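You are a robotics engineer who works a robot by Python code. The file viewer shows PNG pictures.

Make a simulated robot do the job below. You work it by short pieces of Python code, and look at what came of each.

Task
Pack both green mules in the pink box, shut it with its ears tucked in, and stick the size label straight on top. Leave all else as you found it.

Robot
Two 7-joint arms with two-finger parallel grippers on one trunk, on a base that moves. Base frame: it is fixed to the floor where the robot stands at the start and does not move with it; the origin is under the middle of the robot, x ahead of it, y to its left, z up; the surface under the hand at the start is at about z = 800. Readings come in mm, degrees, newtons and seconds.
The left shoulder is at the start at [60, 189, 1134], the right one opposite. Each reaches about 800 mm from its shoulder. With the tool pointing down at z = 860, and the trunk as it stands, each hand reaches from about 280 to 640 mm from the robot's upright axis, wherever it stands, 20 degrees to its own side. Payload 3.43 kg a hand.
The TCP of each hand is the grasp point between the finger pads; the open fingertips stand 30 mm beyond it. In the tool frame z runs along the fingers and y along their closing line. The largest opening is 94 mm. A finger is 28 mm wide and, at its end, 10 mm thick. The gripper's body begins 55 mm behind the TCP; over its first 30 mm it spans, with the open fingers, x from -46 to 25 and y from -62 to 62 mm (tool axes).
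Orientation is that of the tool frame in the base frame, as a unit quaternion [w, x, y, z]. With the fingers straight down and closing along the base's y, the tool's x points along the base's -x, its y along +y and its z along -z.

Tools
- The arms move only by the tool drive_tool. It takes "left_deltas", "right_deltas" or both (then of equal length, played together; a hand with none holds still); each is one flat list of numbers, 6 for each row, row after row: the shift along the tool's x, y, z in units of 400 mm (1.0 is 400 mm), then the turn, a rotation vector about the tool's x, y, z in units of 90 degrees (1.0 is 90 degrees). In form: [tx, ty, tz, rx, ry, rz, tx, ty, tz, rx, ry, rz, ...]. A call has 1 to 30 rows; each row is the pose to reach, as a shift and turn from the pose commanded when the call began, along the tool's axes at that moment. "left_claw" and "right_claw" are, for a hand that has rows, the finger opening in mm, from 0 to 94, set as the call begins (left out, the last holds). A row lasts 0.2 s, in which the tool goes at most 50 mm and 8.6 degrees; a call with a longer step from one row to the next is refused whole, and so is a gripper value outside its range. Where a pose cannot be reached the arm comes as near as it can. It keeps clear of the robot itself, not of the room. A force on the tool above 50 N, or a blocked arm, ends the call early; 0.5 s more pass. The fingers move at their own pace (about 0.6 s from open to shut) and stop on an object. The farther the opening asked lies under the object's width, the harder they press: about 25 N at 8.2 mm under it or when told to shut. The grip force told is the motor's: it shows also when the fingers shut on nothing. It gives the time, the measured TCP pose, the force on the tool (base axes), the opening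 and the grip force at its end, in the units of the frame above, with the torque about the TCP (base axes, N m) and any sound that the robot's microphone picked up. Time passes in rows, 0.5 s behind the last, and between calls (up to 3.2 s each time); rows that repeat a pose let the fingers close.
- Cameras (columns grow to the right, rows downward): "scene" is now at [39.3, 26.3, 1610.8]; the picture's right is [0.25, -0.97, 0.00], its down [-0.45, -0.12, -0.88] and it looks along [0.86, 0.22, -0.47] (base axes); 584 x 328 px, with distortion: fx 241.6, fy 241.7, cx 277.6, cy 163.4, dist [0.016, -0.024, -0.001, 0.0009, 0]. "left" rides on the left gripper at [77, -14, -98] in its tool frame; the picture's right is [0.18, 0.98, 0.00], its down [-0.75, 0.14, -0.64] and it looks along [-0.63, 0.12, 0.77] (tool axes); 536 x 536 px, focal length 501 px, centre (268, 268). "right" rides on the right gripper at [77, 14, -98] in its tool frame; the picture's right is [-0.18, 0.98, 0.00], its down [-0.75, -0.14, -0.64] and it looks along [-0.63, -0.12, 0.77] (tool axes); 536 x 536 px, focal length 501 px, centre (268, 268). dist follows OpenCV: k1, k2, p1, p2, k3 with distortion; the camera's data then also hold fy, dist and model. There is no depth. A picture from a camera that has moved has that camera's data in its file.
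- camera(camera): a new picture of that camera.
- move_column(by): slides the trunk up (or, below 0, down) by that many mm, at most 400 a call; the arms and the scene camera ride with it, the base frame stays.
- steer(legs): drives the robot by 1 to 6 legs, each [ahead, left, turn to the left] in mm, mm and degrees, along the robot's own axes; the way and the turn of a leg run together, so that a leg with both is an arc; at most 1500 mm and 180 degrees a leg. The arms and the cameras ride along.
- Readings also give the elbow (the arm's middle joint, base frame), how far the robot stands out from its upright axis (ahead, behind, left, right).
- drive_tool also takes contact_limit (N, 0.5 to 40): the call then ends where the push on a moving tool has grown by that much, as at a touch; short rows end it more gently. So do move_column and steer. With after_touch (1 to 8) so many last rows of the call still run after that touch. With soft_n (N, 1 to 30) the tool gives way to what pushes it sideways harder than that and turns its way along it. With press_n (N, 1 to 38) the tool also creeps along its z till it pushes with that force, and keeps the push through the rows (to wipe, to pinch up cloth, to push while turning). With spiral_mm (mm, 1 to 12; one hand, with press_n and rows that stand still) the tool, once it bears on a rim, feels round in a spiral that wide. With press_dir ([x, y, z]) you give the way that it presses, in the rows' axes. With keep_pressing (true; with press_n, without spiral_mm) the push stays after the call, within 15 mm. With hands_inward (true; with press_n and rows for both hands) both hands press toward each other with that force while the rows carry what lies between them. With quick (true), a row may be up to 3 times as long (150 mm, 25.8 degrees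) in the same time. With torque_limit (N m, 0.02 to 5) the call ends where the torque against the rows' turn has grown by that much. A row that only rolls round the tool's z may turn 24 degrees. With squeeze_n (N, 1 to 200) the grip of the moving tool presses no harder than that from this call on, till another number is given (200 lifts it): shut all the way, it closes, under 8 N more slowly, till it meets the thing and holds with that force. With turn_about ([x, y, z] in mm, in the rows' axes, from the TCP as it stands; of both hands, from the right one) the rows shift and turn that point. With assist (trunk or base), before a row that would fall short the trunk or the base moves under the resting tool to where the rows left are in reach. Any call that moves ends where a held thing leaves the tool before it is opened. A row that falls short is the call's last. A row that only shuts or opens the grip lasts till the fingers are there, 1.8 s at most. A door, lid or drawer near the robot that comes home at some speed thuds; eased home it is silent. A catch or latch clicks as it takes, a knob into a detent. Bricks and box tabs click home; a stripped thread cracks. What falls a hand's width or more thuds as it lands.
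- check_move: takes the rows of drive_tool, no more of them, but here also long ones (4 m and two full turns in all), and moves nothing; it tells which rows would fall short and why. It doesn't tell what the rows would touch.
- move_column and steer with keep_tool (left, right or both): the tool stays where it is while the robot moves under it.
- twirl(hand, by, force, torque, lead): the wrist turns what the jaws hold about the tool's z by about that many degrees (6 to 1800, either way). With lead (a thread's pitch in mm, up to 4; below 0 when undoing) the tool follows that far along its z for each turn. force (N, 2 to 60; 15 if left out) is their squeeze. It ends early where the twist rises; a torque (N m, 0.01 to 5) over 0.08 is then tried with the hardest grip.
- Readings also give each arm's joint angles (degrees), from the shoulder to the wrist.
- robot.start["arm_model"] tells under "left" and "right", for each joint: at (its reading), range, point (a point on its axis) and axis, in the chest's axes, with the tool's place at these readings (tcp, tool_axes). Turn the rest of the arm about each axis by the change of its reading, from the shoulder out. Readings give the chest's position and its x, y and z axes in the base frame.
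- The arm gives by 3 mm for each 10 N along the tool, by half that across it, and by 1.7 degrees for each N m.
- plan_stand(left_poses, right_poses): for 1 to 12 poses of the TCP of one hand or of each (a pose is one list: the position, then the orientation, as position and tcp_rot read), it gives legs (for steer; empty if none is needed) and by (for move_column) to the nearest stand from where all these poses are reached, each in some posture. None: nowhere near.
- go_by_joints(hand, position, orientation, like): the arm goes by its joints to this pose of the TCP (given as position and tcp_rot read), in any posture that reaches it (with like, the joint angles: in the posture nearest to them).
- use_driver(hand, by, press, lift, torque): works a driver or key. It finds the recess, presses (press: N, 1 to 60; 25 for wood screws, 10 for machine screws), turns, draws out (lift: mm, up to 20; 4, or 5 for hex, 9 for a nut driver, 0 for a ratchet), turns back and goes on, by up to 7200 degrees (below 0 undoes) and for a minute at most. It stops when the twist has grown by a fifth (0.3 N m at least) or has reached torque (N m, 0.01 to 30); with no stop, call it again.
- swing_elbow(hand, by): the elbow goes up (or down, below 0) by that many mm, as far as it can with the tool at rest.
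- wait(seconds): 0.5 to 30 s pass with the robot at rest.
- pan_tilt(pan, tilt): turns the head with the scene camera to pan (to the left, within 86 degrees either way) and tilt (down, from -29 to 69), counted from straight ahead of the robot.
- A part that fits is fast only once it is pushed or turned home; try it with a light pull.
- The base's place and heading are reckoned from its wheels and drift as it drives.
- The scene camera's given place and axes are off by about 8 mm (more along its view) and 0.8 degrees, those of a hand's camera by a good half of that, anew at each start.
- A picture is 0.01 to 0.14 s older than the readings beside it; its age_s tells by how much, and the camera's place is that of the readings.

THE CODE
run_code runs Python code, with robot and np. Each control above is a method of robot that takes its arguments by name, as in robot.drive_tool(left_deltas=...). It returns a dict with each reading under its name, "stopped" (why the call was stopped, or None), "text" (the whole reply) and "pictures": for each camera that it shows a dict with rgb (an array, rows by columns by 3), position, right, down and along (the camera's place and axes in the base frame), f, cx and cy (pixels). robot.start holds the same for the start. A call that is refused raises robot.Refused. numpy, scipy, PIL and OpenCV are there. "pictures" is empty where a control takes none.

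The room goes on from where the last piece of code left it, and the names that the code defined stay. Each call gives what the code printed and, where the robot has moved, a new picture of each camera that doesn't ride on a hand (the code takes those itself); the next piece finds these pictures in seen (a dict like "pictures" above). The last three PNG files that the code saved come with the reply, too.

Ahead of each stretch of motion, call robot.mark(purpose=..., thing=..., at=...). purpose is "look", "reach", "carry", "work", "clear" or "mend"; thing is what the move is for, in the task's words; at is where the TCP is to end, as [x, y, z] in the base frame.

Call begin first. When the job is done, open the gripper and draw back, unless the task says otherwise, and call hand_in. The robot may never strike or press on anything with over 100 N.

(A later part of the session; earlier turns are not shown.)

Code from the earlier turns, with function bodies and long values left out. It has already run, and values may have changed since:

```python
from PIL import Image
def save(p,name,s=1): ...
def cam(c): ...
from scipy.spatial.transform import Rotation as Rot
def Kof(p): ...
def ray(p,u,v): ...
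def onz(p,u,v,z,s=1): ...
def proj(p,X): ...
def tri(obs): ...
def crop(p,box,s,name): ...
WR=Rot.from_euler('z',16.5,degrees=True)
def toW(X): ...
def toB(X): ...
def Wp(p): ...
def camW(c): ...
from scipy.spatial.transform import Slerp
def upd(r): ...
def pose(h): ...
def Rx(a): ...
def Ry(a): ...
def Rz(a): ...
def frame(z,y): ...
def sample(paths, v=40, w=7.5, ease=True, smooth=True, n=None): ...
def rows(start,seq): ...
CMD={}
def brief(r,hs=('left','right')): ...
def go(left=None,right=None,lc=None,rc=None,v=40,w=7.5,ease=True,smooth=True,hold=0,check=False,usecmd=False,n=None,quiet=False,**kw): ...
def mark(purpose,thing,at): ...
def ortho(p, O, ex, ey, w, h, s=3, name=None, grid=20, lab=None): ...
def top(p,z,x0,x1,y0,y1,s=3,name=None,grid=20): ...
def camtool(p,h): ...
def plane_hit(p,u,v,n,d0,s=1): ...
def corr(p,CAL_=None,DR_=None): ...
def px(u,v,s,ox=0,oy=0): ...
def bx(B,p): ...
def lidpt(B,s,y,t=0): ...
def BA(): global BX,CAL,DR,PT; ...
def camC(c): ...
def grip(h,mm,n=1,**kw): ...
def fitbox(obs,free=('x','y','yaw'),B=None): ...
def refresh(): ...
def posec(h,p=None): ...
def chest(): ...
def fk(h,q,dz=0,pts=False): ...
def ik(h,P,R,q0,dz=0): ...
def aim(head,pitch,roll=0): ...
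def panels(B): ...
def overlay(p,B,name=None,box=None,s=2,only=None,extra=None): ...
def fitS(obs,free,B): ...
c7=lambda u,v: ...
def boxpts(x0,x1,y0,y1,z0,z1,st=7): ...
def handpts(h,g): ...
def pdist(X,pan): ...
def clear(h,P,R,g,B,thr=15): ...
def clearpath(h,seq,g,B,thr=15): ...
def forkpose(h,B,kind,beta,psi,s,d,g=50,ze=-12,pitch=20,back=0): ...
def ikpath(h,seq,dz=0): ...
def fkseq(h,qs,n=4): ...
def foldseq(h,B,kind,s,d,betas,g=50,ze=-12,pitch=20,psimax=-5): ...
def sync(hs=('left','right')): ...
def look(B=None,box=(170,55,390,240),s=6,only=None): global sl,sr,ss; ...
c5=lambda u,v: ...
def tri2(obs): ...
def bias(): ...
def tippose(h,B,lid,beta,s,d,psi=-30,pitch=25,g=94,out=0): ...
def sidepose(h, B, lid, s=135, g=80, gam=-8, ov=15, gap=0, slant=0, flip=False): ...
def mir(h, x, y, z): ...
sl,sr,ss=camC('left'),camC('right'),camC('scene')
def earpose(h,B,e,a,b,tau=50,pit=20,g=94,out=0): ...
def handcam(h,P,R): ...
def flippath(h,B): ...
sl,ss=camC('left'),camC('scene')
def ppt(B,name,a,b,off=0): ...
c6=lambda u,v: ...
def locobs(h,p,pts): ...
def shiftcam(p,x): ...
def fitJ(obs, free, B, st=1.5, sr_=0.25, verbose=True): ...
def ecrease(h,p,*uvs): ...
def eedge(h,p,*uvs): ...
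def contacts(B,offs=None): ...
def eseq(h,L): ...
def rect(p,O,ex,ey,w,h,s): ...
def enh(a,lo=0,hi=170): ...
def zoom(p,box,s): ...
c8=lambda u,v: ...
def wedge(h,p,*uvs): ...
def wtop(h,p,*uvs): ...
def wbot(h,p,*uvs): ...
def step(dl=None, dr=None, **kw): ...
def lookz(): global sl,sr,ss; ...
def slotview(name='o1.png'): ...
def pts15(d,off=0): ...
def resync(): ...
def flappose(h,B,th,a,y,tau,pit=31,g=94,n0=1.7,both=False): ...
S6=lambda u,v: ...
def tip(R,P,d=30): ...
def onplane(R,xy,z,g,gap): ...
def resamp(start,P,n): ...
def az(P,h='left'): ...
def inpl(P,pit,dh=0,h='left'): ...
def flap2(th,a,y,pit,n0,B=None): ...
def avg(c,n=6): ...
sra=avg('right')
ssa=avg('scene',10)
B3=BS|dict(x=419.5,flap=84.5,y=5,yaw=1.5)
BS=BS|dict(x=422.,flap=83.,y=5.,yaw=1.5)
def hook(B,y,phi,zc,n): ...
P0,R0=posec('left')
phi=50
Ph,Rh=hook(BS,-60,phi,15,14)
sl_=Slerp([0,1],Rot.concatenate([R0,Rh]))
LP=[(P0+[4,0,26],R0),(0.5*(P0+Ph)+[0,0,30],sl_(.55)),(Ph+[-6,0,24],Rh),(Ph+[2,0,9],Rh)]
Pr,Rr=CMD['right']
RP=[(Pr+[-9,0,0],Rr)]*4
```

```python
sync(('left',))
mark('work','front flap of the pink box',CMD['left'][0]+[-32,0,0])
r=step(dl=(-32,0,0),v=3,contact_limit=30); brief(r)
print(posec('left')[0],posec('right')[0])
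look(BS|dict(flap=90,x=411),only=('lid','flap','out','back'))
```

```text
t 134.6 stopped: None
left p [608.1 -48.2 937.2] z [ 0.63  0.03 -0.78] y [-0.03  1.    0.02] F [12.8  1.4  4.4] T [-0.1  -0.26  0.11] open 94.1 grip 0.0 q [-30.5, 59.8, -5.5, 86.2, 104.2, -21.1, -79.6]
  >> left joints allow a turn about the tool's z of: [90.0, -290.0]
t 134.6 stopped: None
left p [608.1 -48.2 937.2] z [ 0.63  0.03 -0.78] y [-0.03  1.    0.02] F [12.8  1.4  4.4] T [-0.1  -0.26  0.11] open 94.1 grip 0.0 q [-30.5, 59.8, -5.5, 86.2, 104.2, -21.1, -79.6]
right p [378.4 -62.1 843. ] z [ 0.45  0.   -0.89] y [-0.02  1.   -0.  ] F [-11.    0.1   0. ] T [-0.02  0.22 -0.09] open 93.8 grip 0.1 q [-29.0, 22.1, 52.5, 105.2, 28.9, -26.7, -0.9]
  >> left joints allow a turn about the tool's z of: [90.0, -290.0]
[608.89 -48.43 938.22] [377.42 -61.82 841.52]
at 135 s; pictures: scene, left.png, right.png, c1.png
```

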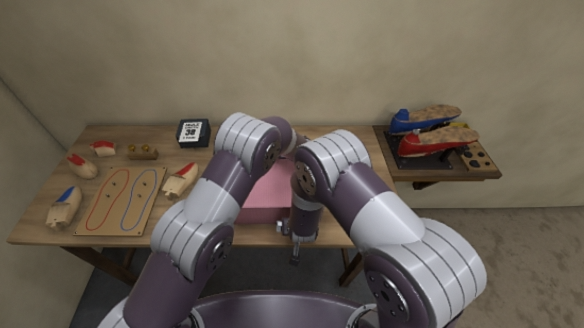

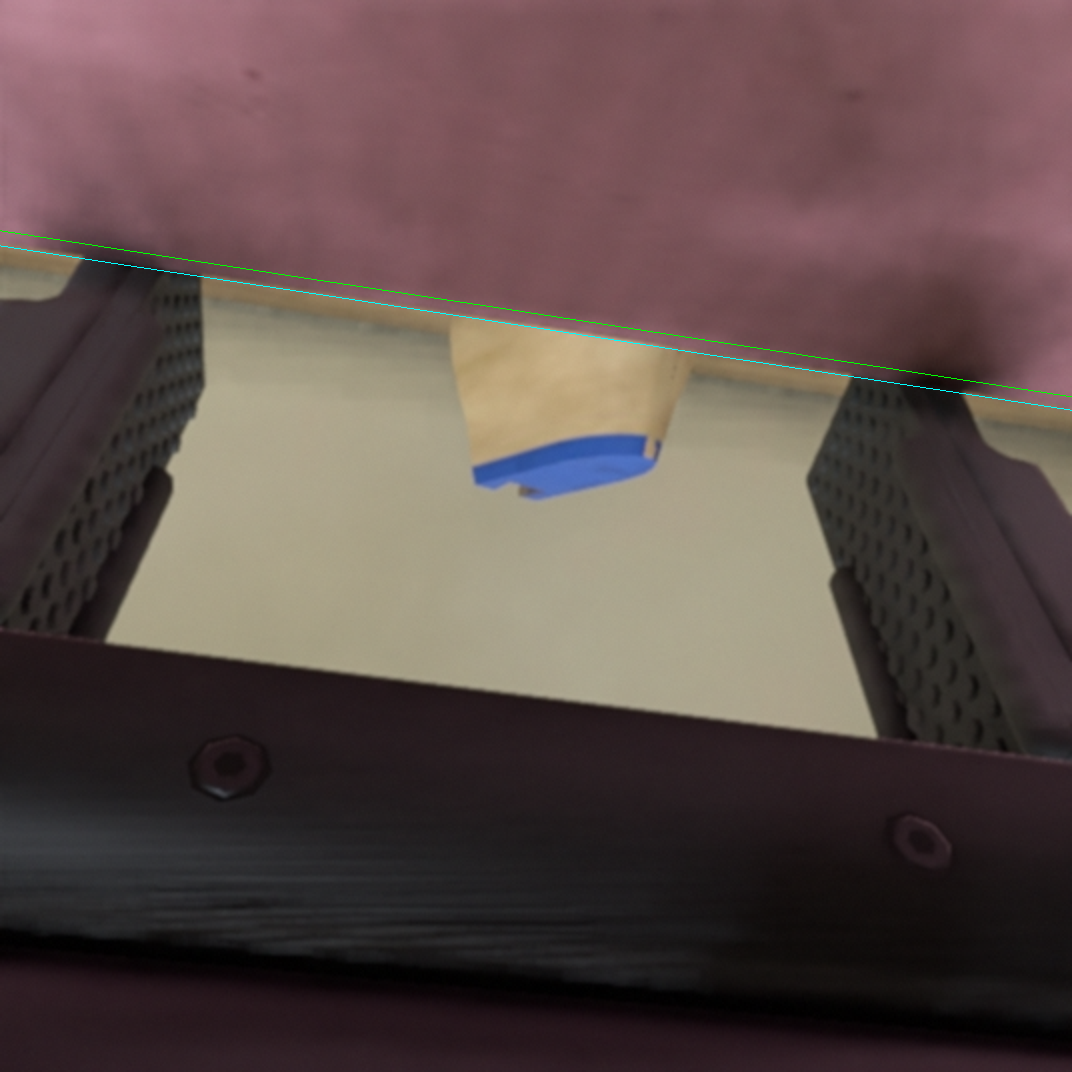

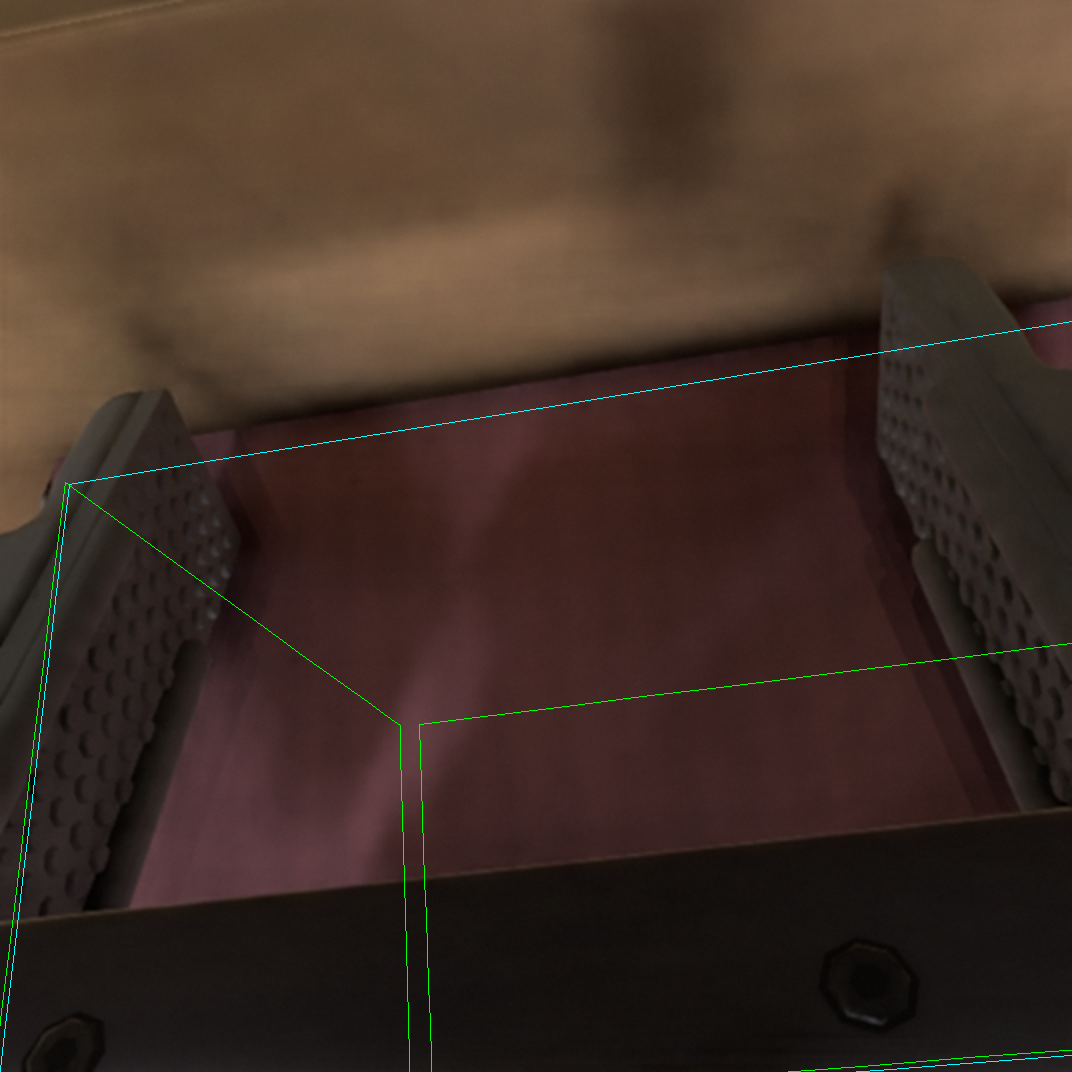

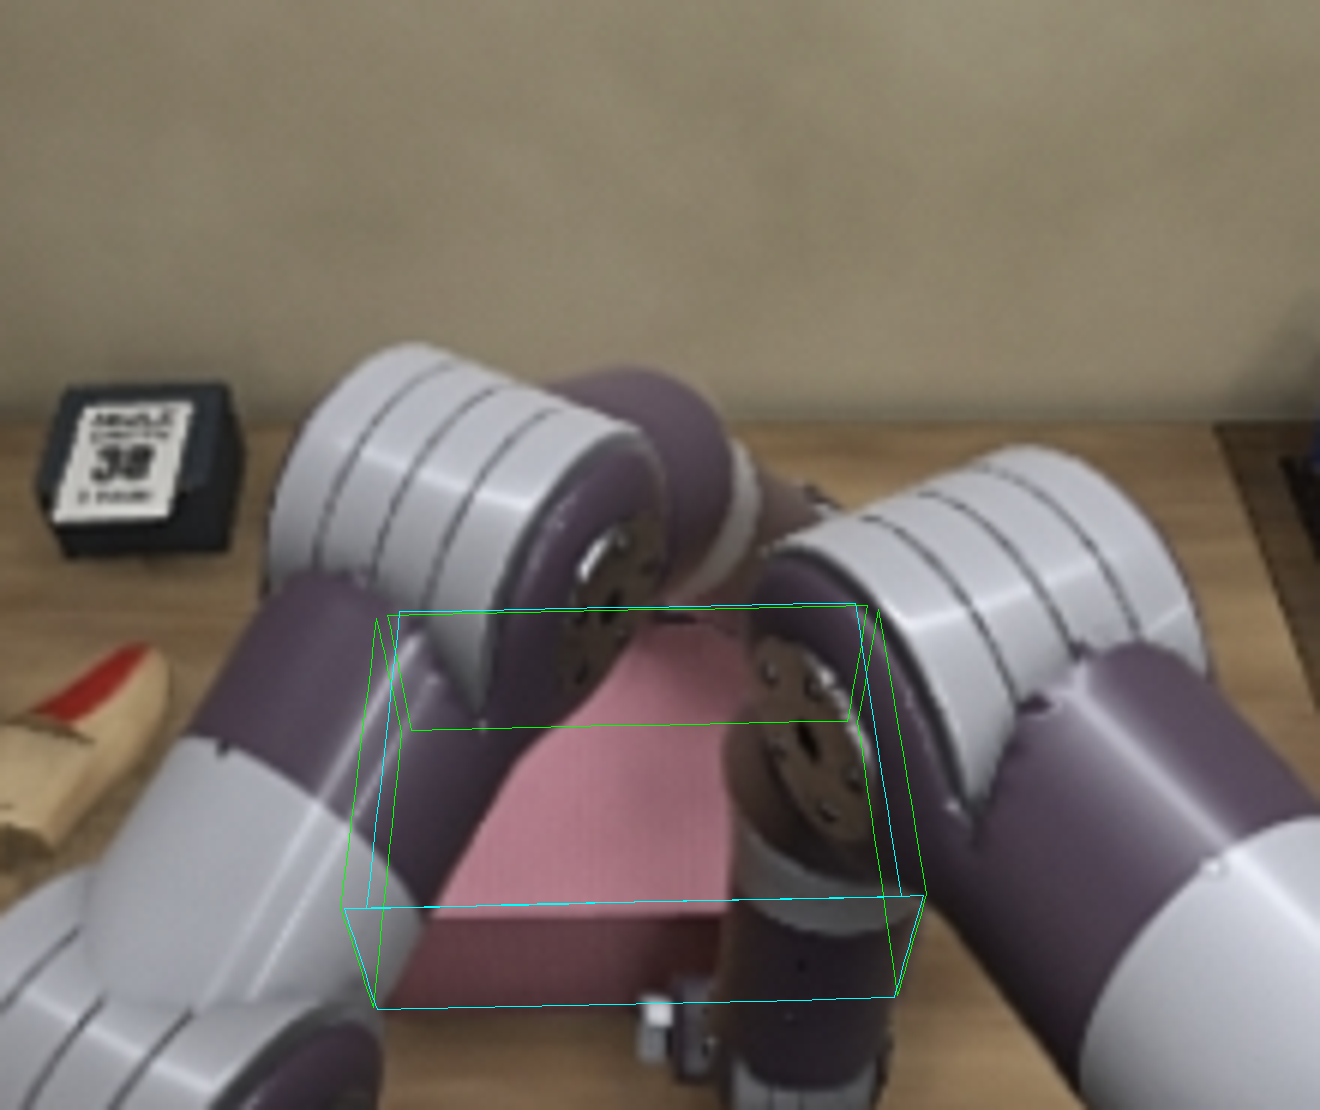

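```python
mark('work','front flap of the pink box',CMD['left'][0]+[-2,0,-8])
r=step(dl=(-2,0,-8),v=3,contact_limit=20); brief(r)
print(posec('left')[0],posec('right')[0])
look(BS|dict(flap=90,x=404),only=('lid','flap','out','back'))
```

```text
t 135.8 stopped: None
left p [607.6 -48.2 936.7] z [ 0.63  0.03 -0.77] y [-0.03  1.    0.02] F [17.2  1.9 18.8] T [-0.02 -0.35  0.07] open 94.1 grip 0.1 q [-30.6, 59.8, -5.1, 86.0, 102.2, -21.2, -77.6]
  >> left joints allow a turn about the tool's z of: [90.0, -290.0]
t 135.8 stopped: None
left p [607.6 -48.2 936.7] z [ 0.63  0.03 -0.77] y [-0.03  1.    0.02] F [17.2  1.9 18.8] T [-0.02 -0.35  0.07] open 94.1 grip 0.1 q [-30.6, 59.8, -5.1, 86.0, 102.2, -21.2, -77.6]
right p [378.2 -61.9 843.3] z [ 0.45  0.   -0.89] y [-0.01  1.   -0.01] F [-10.    0.4  -0.2] T [ 0.01  0.22 -0.08] open 93.8 grip 0.0 q [-29.0, 22.2, 52.6, 105.1, 28.8, -26.8, -0.9]
  >> left joints allow a turn about the tool's z of: [90.0, -290.0]
[609.44 -48.32 936.41] [378.05 -61.47 841.86]
at 136 s; pictures: scene, left.png, right.png, c1.png
```

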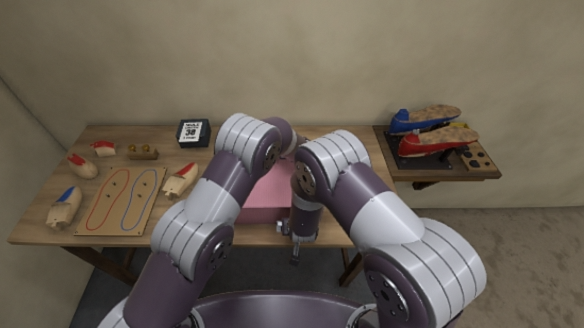

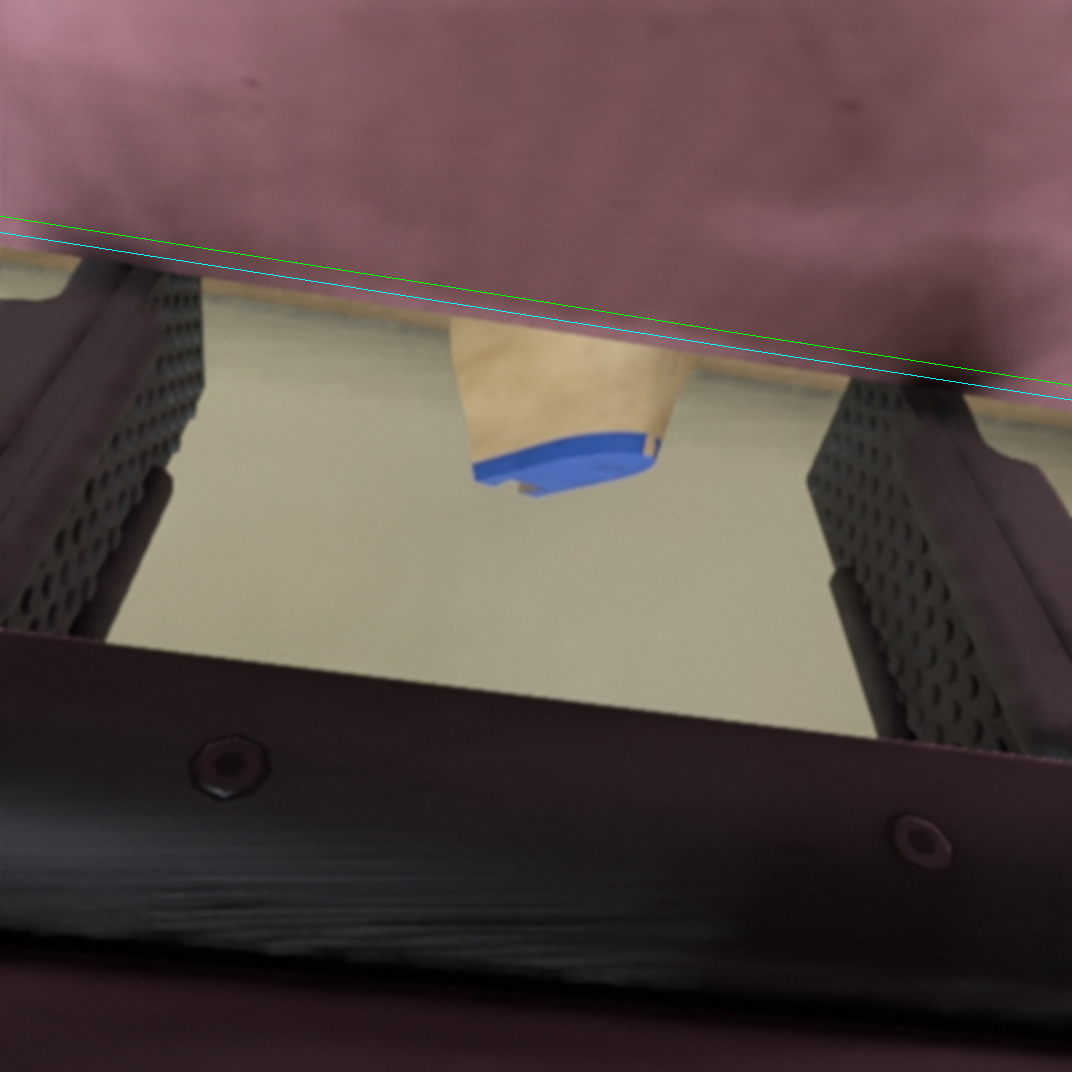

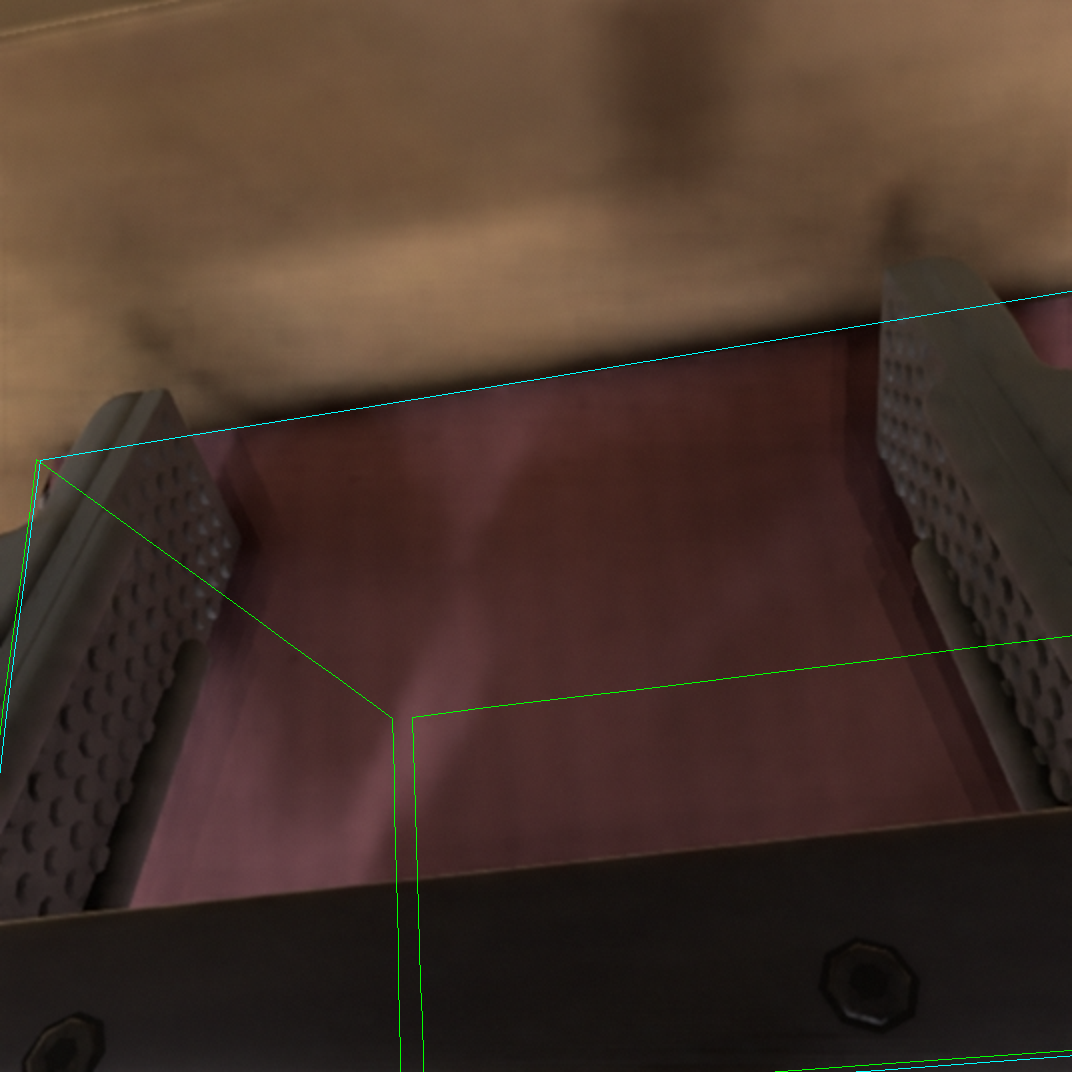

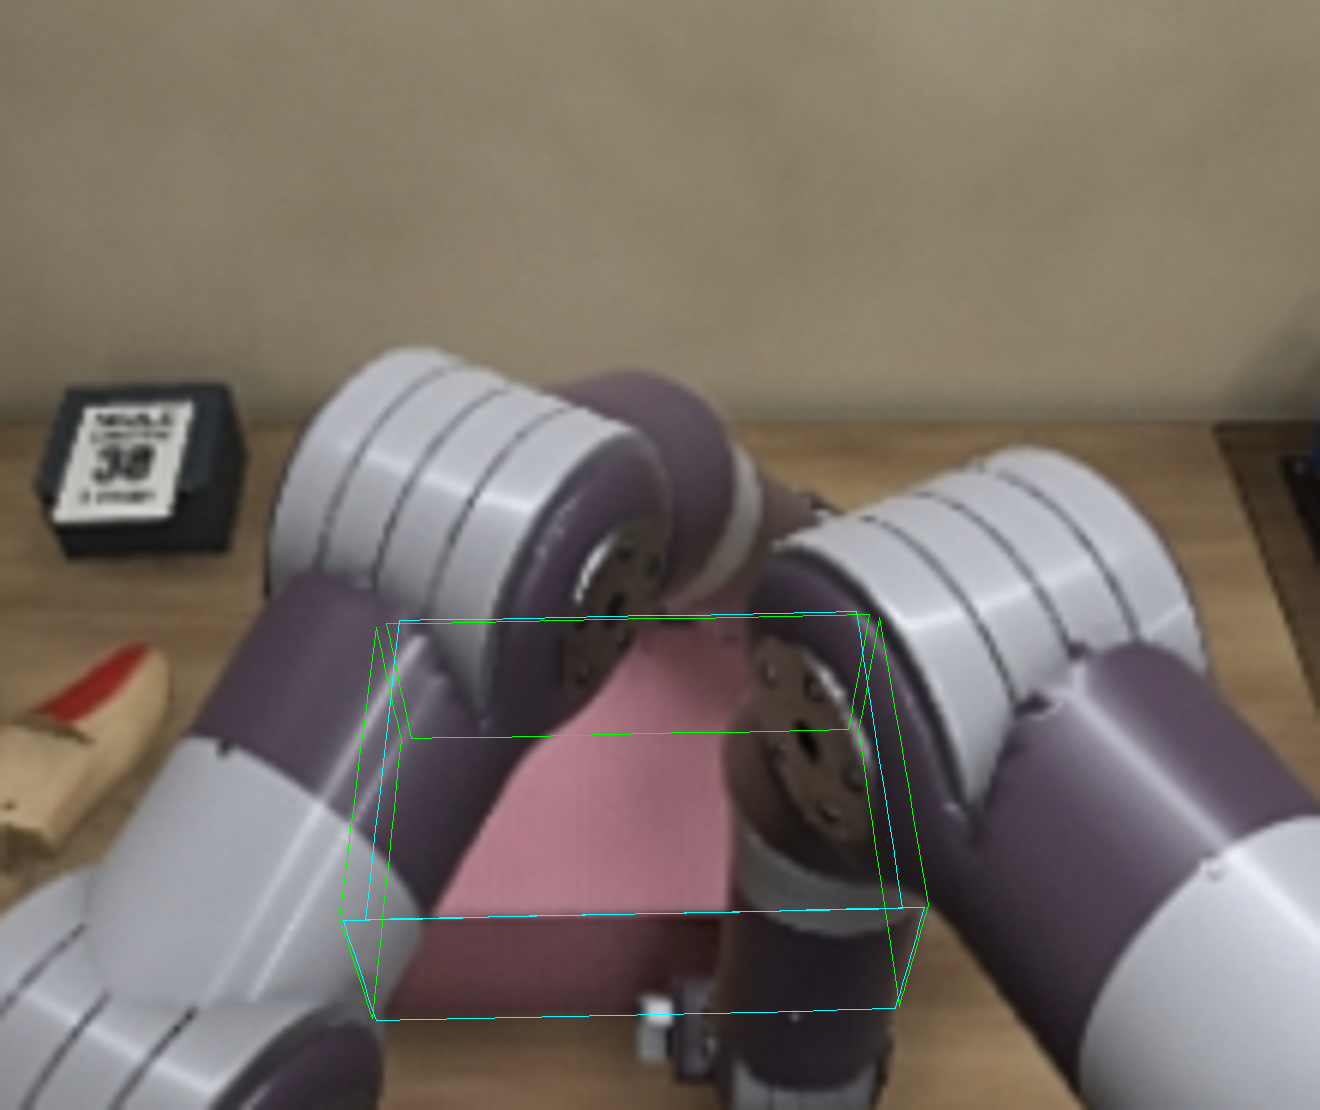

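```python
BS=BS|dict(x=404.5,flap=90.,y=4.5,yaw=1.3)
Pl,Rl=CMD['left']; Pr,Rr=CMD['right']
Rl2=aim(-2,50); Rr2=aim(28,58); s2_=Slerp([0,1],Rot.concatenate([Rr,Rr2]))
LP=[(Pl+[9,0,15],Rl),(Pl+[6,6,48],Rl),(np.array([585,-5,1015.]),Rl2),(np.array([555,60,1035.]),Rl2)]
RP=[(Pr+[-12,0,2],Rr),(Pr+[-28,-10,30],Rr),(np.array([345,-125,935.]),s2_(.5)),(np.array([360,-195,975.]),Rr2)]
S=go(left=LP,right=RP,usecmd=True,v=30,w=6,check=True)
for h in S: print(h,clearpath(h,S[h][1:],94,BS,15),[q for q,e in ikpath(h,S[h])][1::2])
Pv=np.array([520,345,1005.]); Rv=aim(3,68)
qv,e=ik('left',Pv,Rv,[19,30,20,90,0,20,-10]); q1=ikpath('left',S['left'])[-1][0]; print(qv,e)
for p,R in fkseq('left',[q1,qv],6): print(p.round(0),R.as_matrix()[:,2].round(2))
```

```text
9 rows; every row is in reach
left {} [array([-30.,  58.,  -7.,  86., 115., -22., -92.]), array([-28.,  50.,  -6.,  94., 111., -19., -90.]), array([-25.,  40.,  -1., 102.,  96., -15., -78.]), array([-20.,  30.,   6., 107.,  83., -12., -68.])]
right {} [array([-31.,  17.,  54., 110.,  29., -29.,   1.]), array([-23.,   4.,  53., 121.,  15., -28.,  -1.]), array([ -6.,  -3.,  48., 130., -14., -25.,   3.]), array([ 12.,   3.,  34., 135., -49., -26.,  12.])]
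[ 22.  24.  23.  91.  18.  23. -34.] 0.0
[ 572.   97. 1039.] [ 0.64 -0.05 -0.76]
[ 579.  140. 1035.] [ 0.62 -0.06 -0.78]
[ 577.  187. 1028.] [ 0.58 -0.06 -0.81]
[ 566.  238. 1019.] [ 0.53 -0.05 -0.85]
[ 546.  292. 1010.] [ 0.45 -0.02 -0.89]
[ 516.  347. 1001.] [ 0.36  0.02 -0.93]
at 136 s; pictures: scene
```

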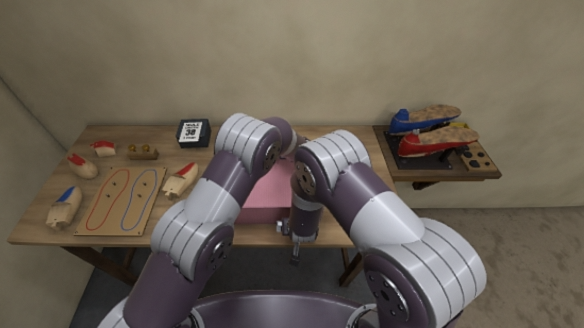

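```python
mark('clear','pink box',LP[-1][0])
r=go(left=LP,right=RP,usecmd=True,v=30,w=6)
def byj(h,P,R,like):
    q=(WR*R).as_quat()
    r=upd(robot.go_by_joints(hand=h,position=[float(x) for x in toB(P)],orientation=[float(q[3]),float(q[0]),float(q[1]),float(q[2])],like=[float(x) for x in like])); CMD[h]=(np.array(P,float),R); brief(r,(h,)); return r
look(BS,only=('lid','flap','out','back'))
```

```text
t 139.0 stopped: None
left p [ 551.    58.6 1035.3] z [ 0.65 -0.02 -0.76] y [0.03 1.   0.  ] F [-0.4  0.4  0.1] T [-0.03  0.02 -0.02] open 94.2 grip 0.0 q [-19.6, 28.8, 5.5, 109.9, 75.0, -11.9, -61.0]
right p [ 359.3 -193.6  975.4] z [ 0.46  0.25 -0.85] y [-0.47  0.88  0.  ] F [0.4 0.3 0.5] T [ 0.03  0.01 -0.02] open 93.8 grip 0.0 q [15.5, 3.5, 31.5, 134.4, -58.8, -24.8, 17.4]
  >> left joints allow a turn about the tool's z of: [110.0, -310.0]
  >> right joints allow a turn about the tool's z of: [160.0, -210.0]
at 139 s; pictures: scene, left.png, right.png, c1.png
```

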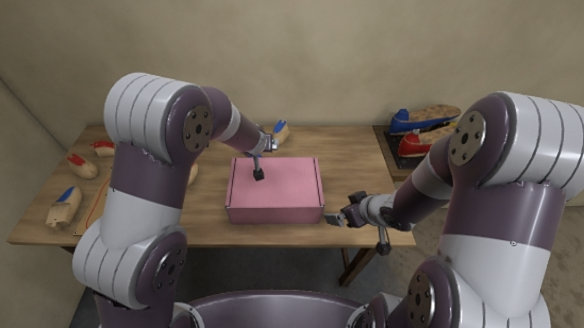

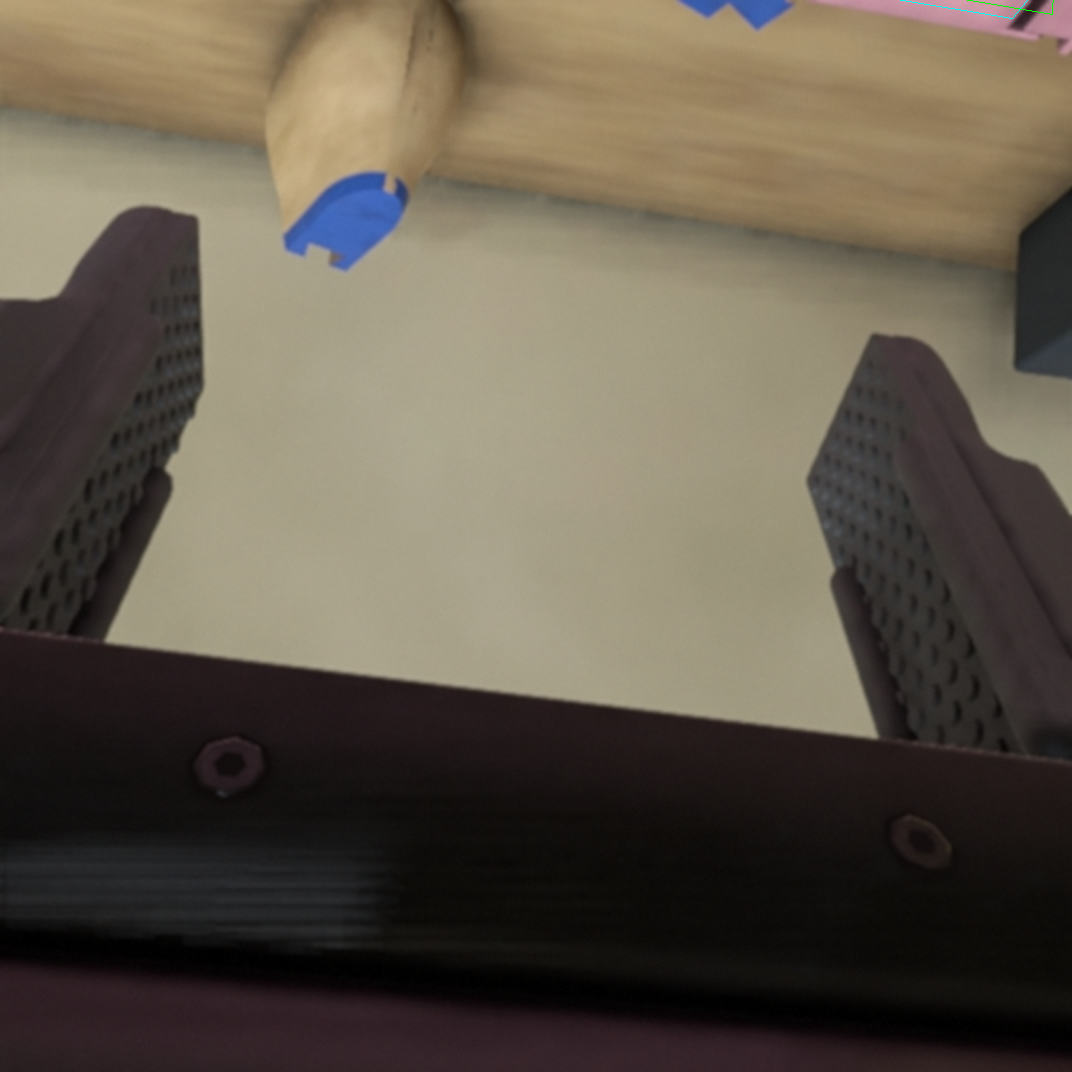

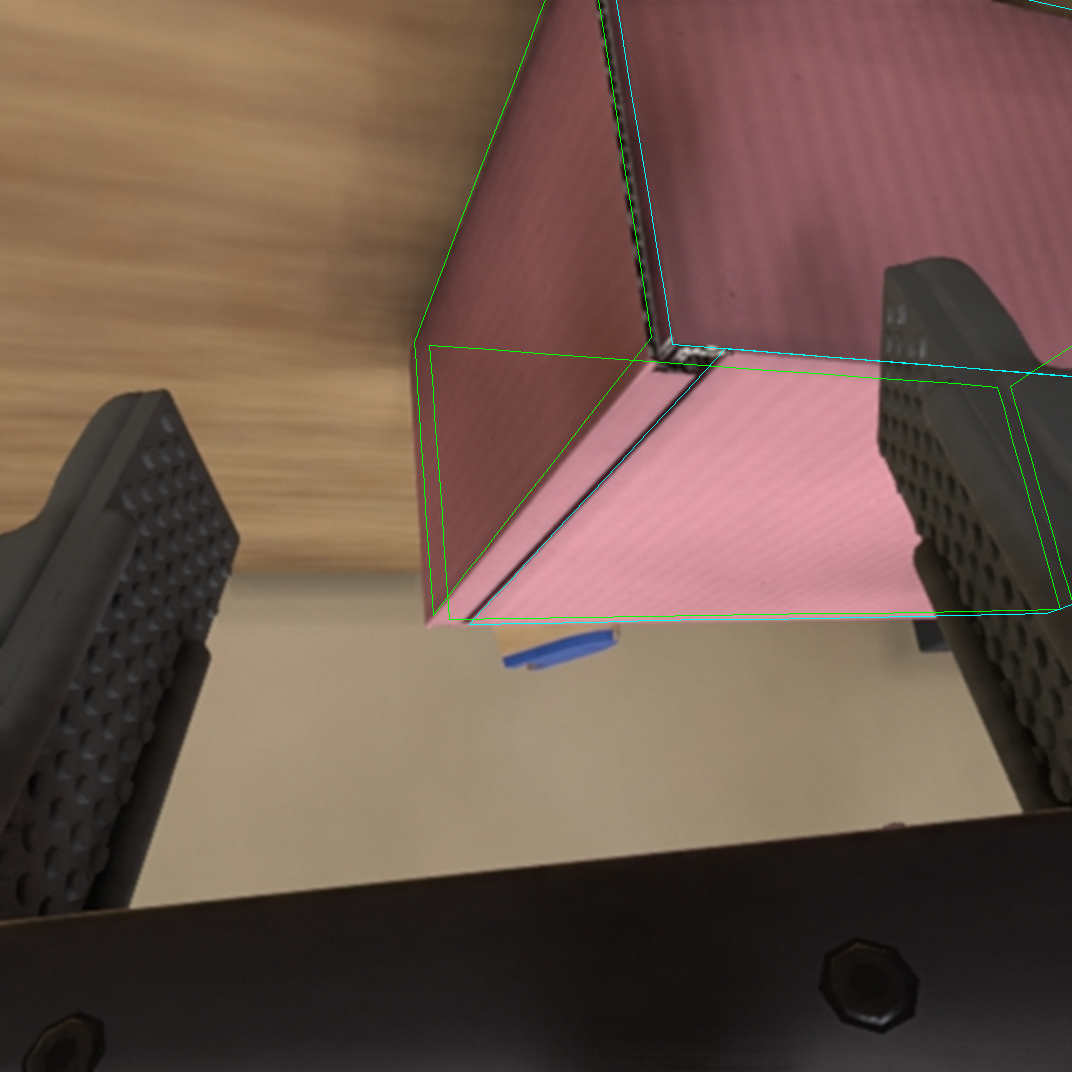

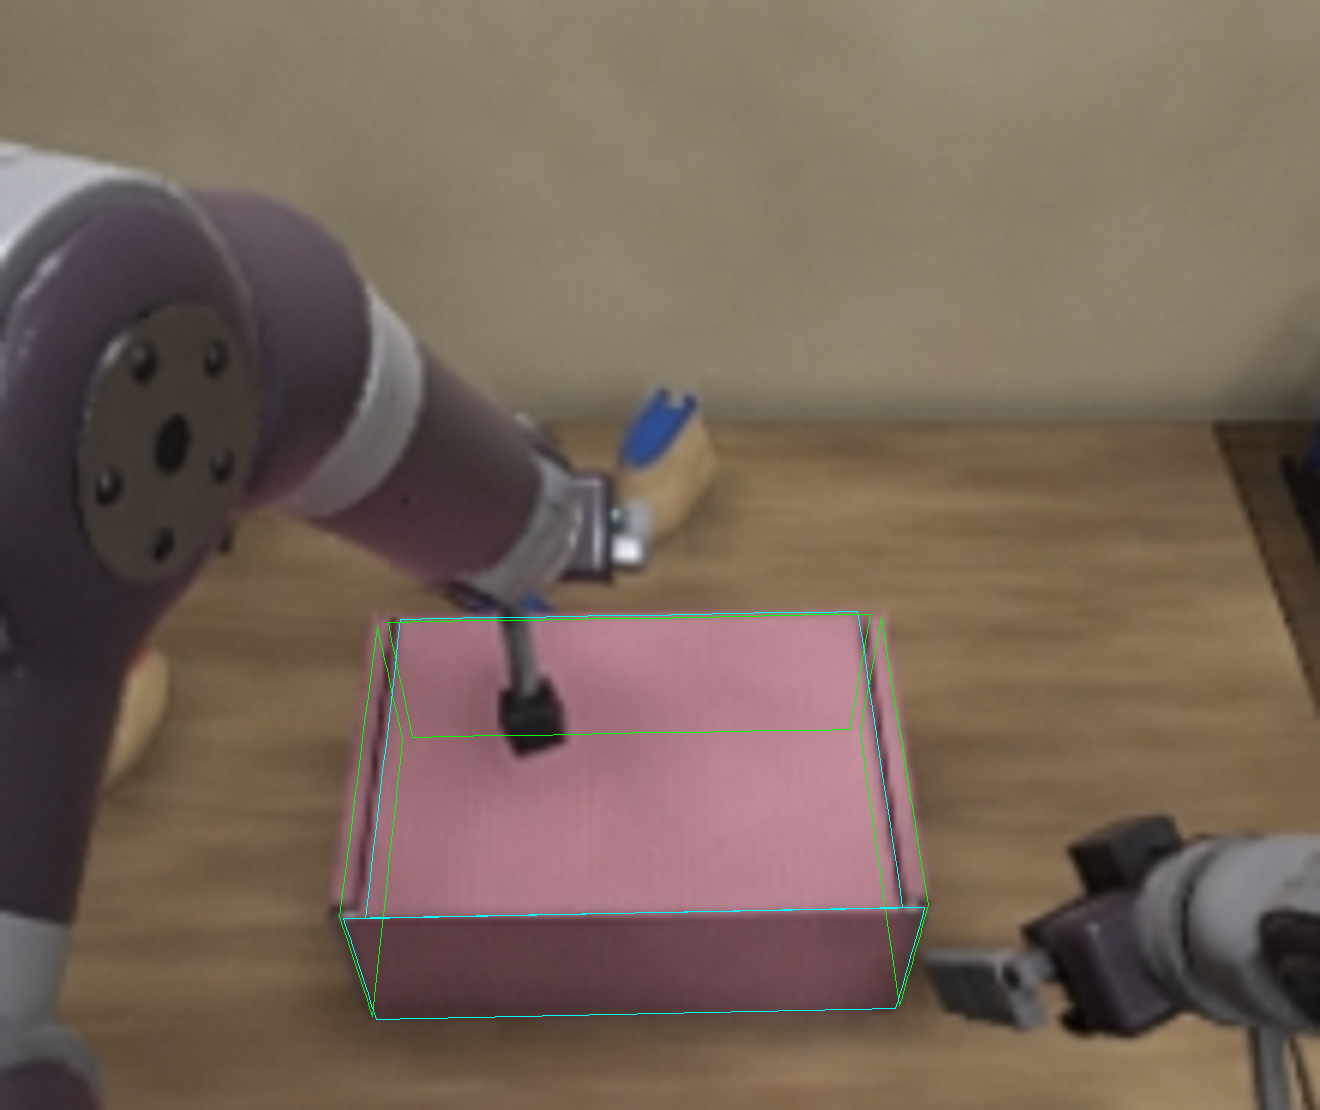

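```python
sr_box=sr; sl_a=sl
mark('mend','red-toed last pushed by the box',Pv)
r=byj('left',Pv,Rv,qv)
sl_v=camC('left'); ss=camC('scene'); save(sl_v,'left.png',2); crop(ss,(120,100,260,230),8,'c1.png')
```

```text
t 140.8 stopped: None
left p [ 520.4  344.6 1004.2] z [ 0.37  0.02 -0.93] y [-0.06  1.   -0.  ] F [ 0.6  0.  -0.6] T [ 0.02 -0.02  0.02] open 94.2 grip 0.0 q [21.5, 36.4, -2.9, 106.6, 20.1, 20.1, -35.9]
at 141 s; pictures: scene, left.png, c1.png
```

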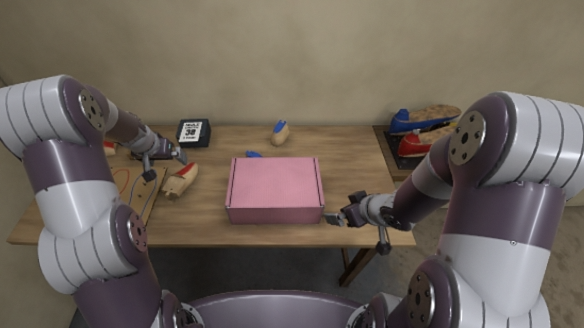

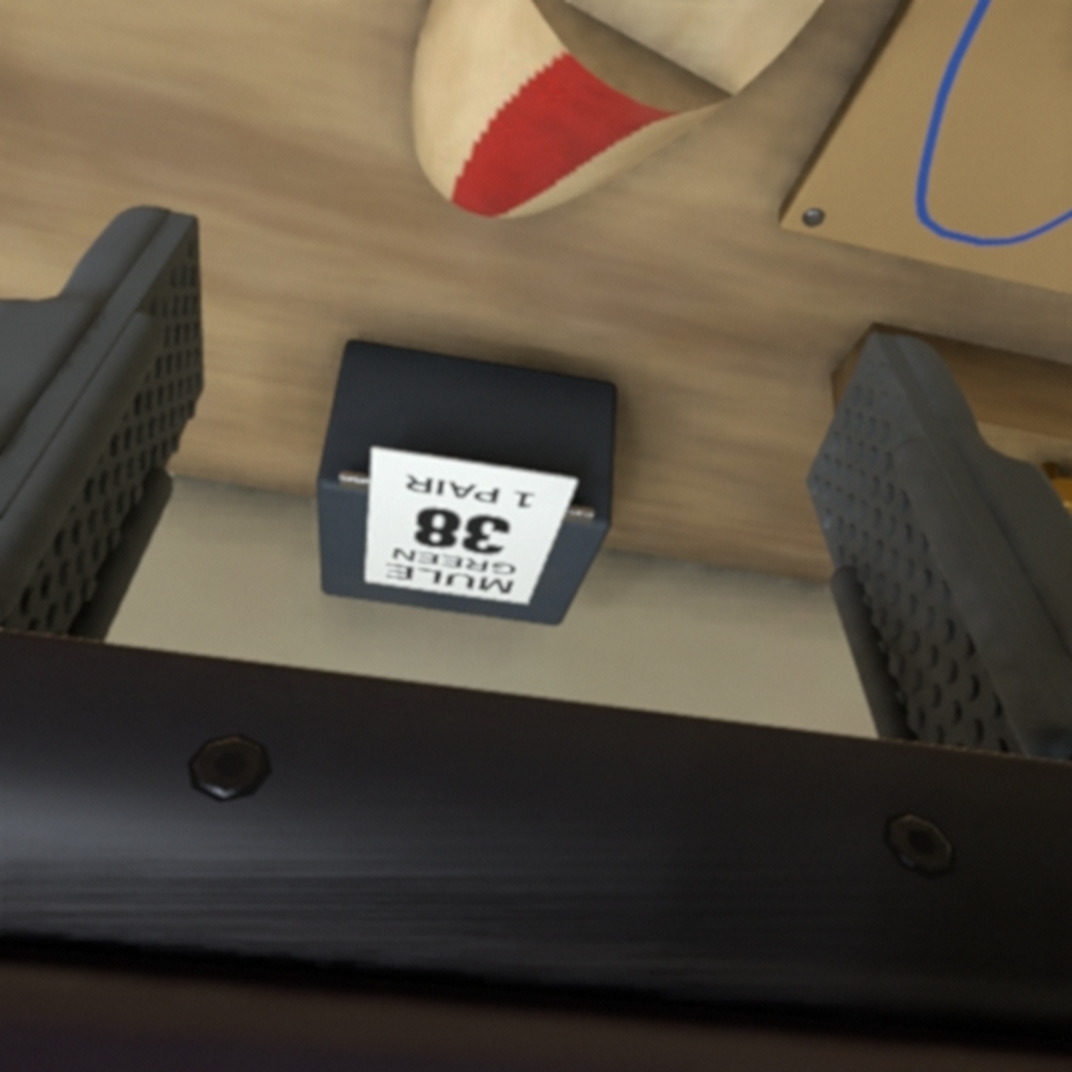

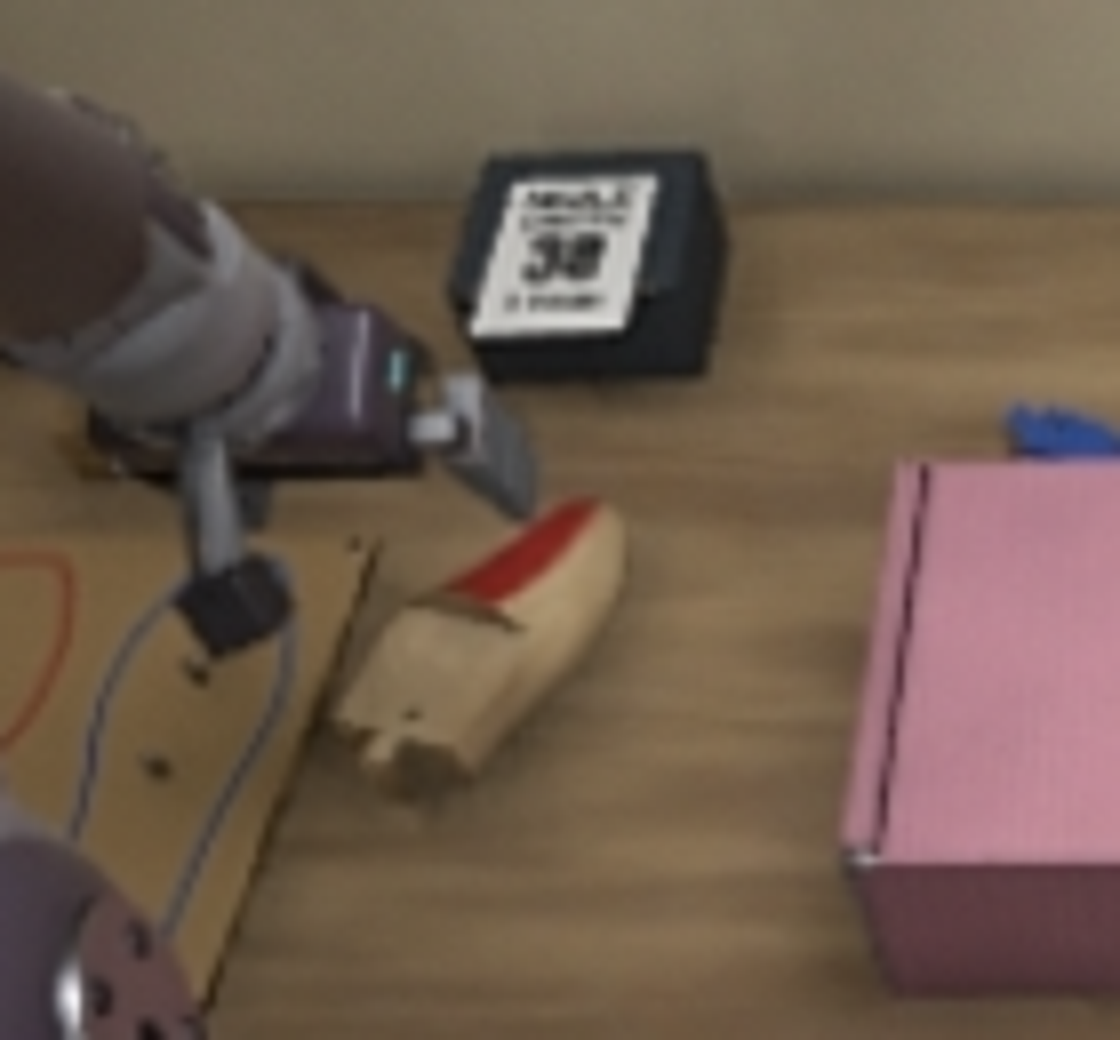

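```python
ss_v=ss
def C8(u,v): return (u+120*8,v+100*8,8)
pts={'FL':((578,478),(470,335)),'FR':((371,447),(622,331)),'BL':((530,603),(514,181)),'BR':((366,582),(657,177)),'dispFR_bot':((348,340),(707,376)),'dispBR_top':((322,592),(707,153)),'dispBL_top':((563,624),(487,157)),
     'last ridge R':((568,0),(522,630)),'red tip':((480,214),(582,499))}
for k,(a,b) in pts.items(): print(k,tri([(sl_v,*a,2),(ss_v,*C8(*b))]))
crop(sl_v,(150,160,320,320),7,'c2.png')
top(sl_v,868,700,880,280,440,6,'o1.png',10)
```

```text
FL (array([725.8, 399.5, 870.3]), [0.7, 0.7])
FR (array([726.7, 322.7, 872.7]), [0.3, 0.3])
BL (array([847.7, 408.5, 866.6]), [0.9, 0.9])
BR (array([848. , 330. , 869.4]), [0.6, 0.6])
dispFR_bot (array([768.3, 304.6, 795.7]), [0.9, 0.9])
dispBR_top (array([874.3, 309.4, 865.3]), [0.5, 0.5])
dispBL_top (array([871.6, 430.6, 863.6]), [0.6, 0.6])
last ridge R (array([580.9, 354.2, 816.6]), [0.5, 0.5])
red tip (array([665.5, 345.4, 812.7]), [0.9, 0.9])
at 141 s; pictures: c2.png, o1.png
```

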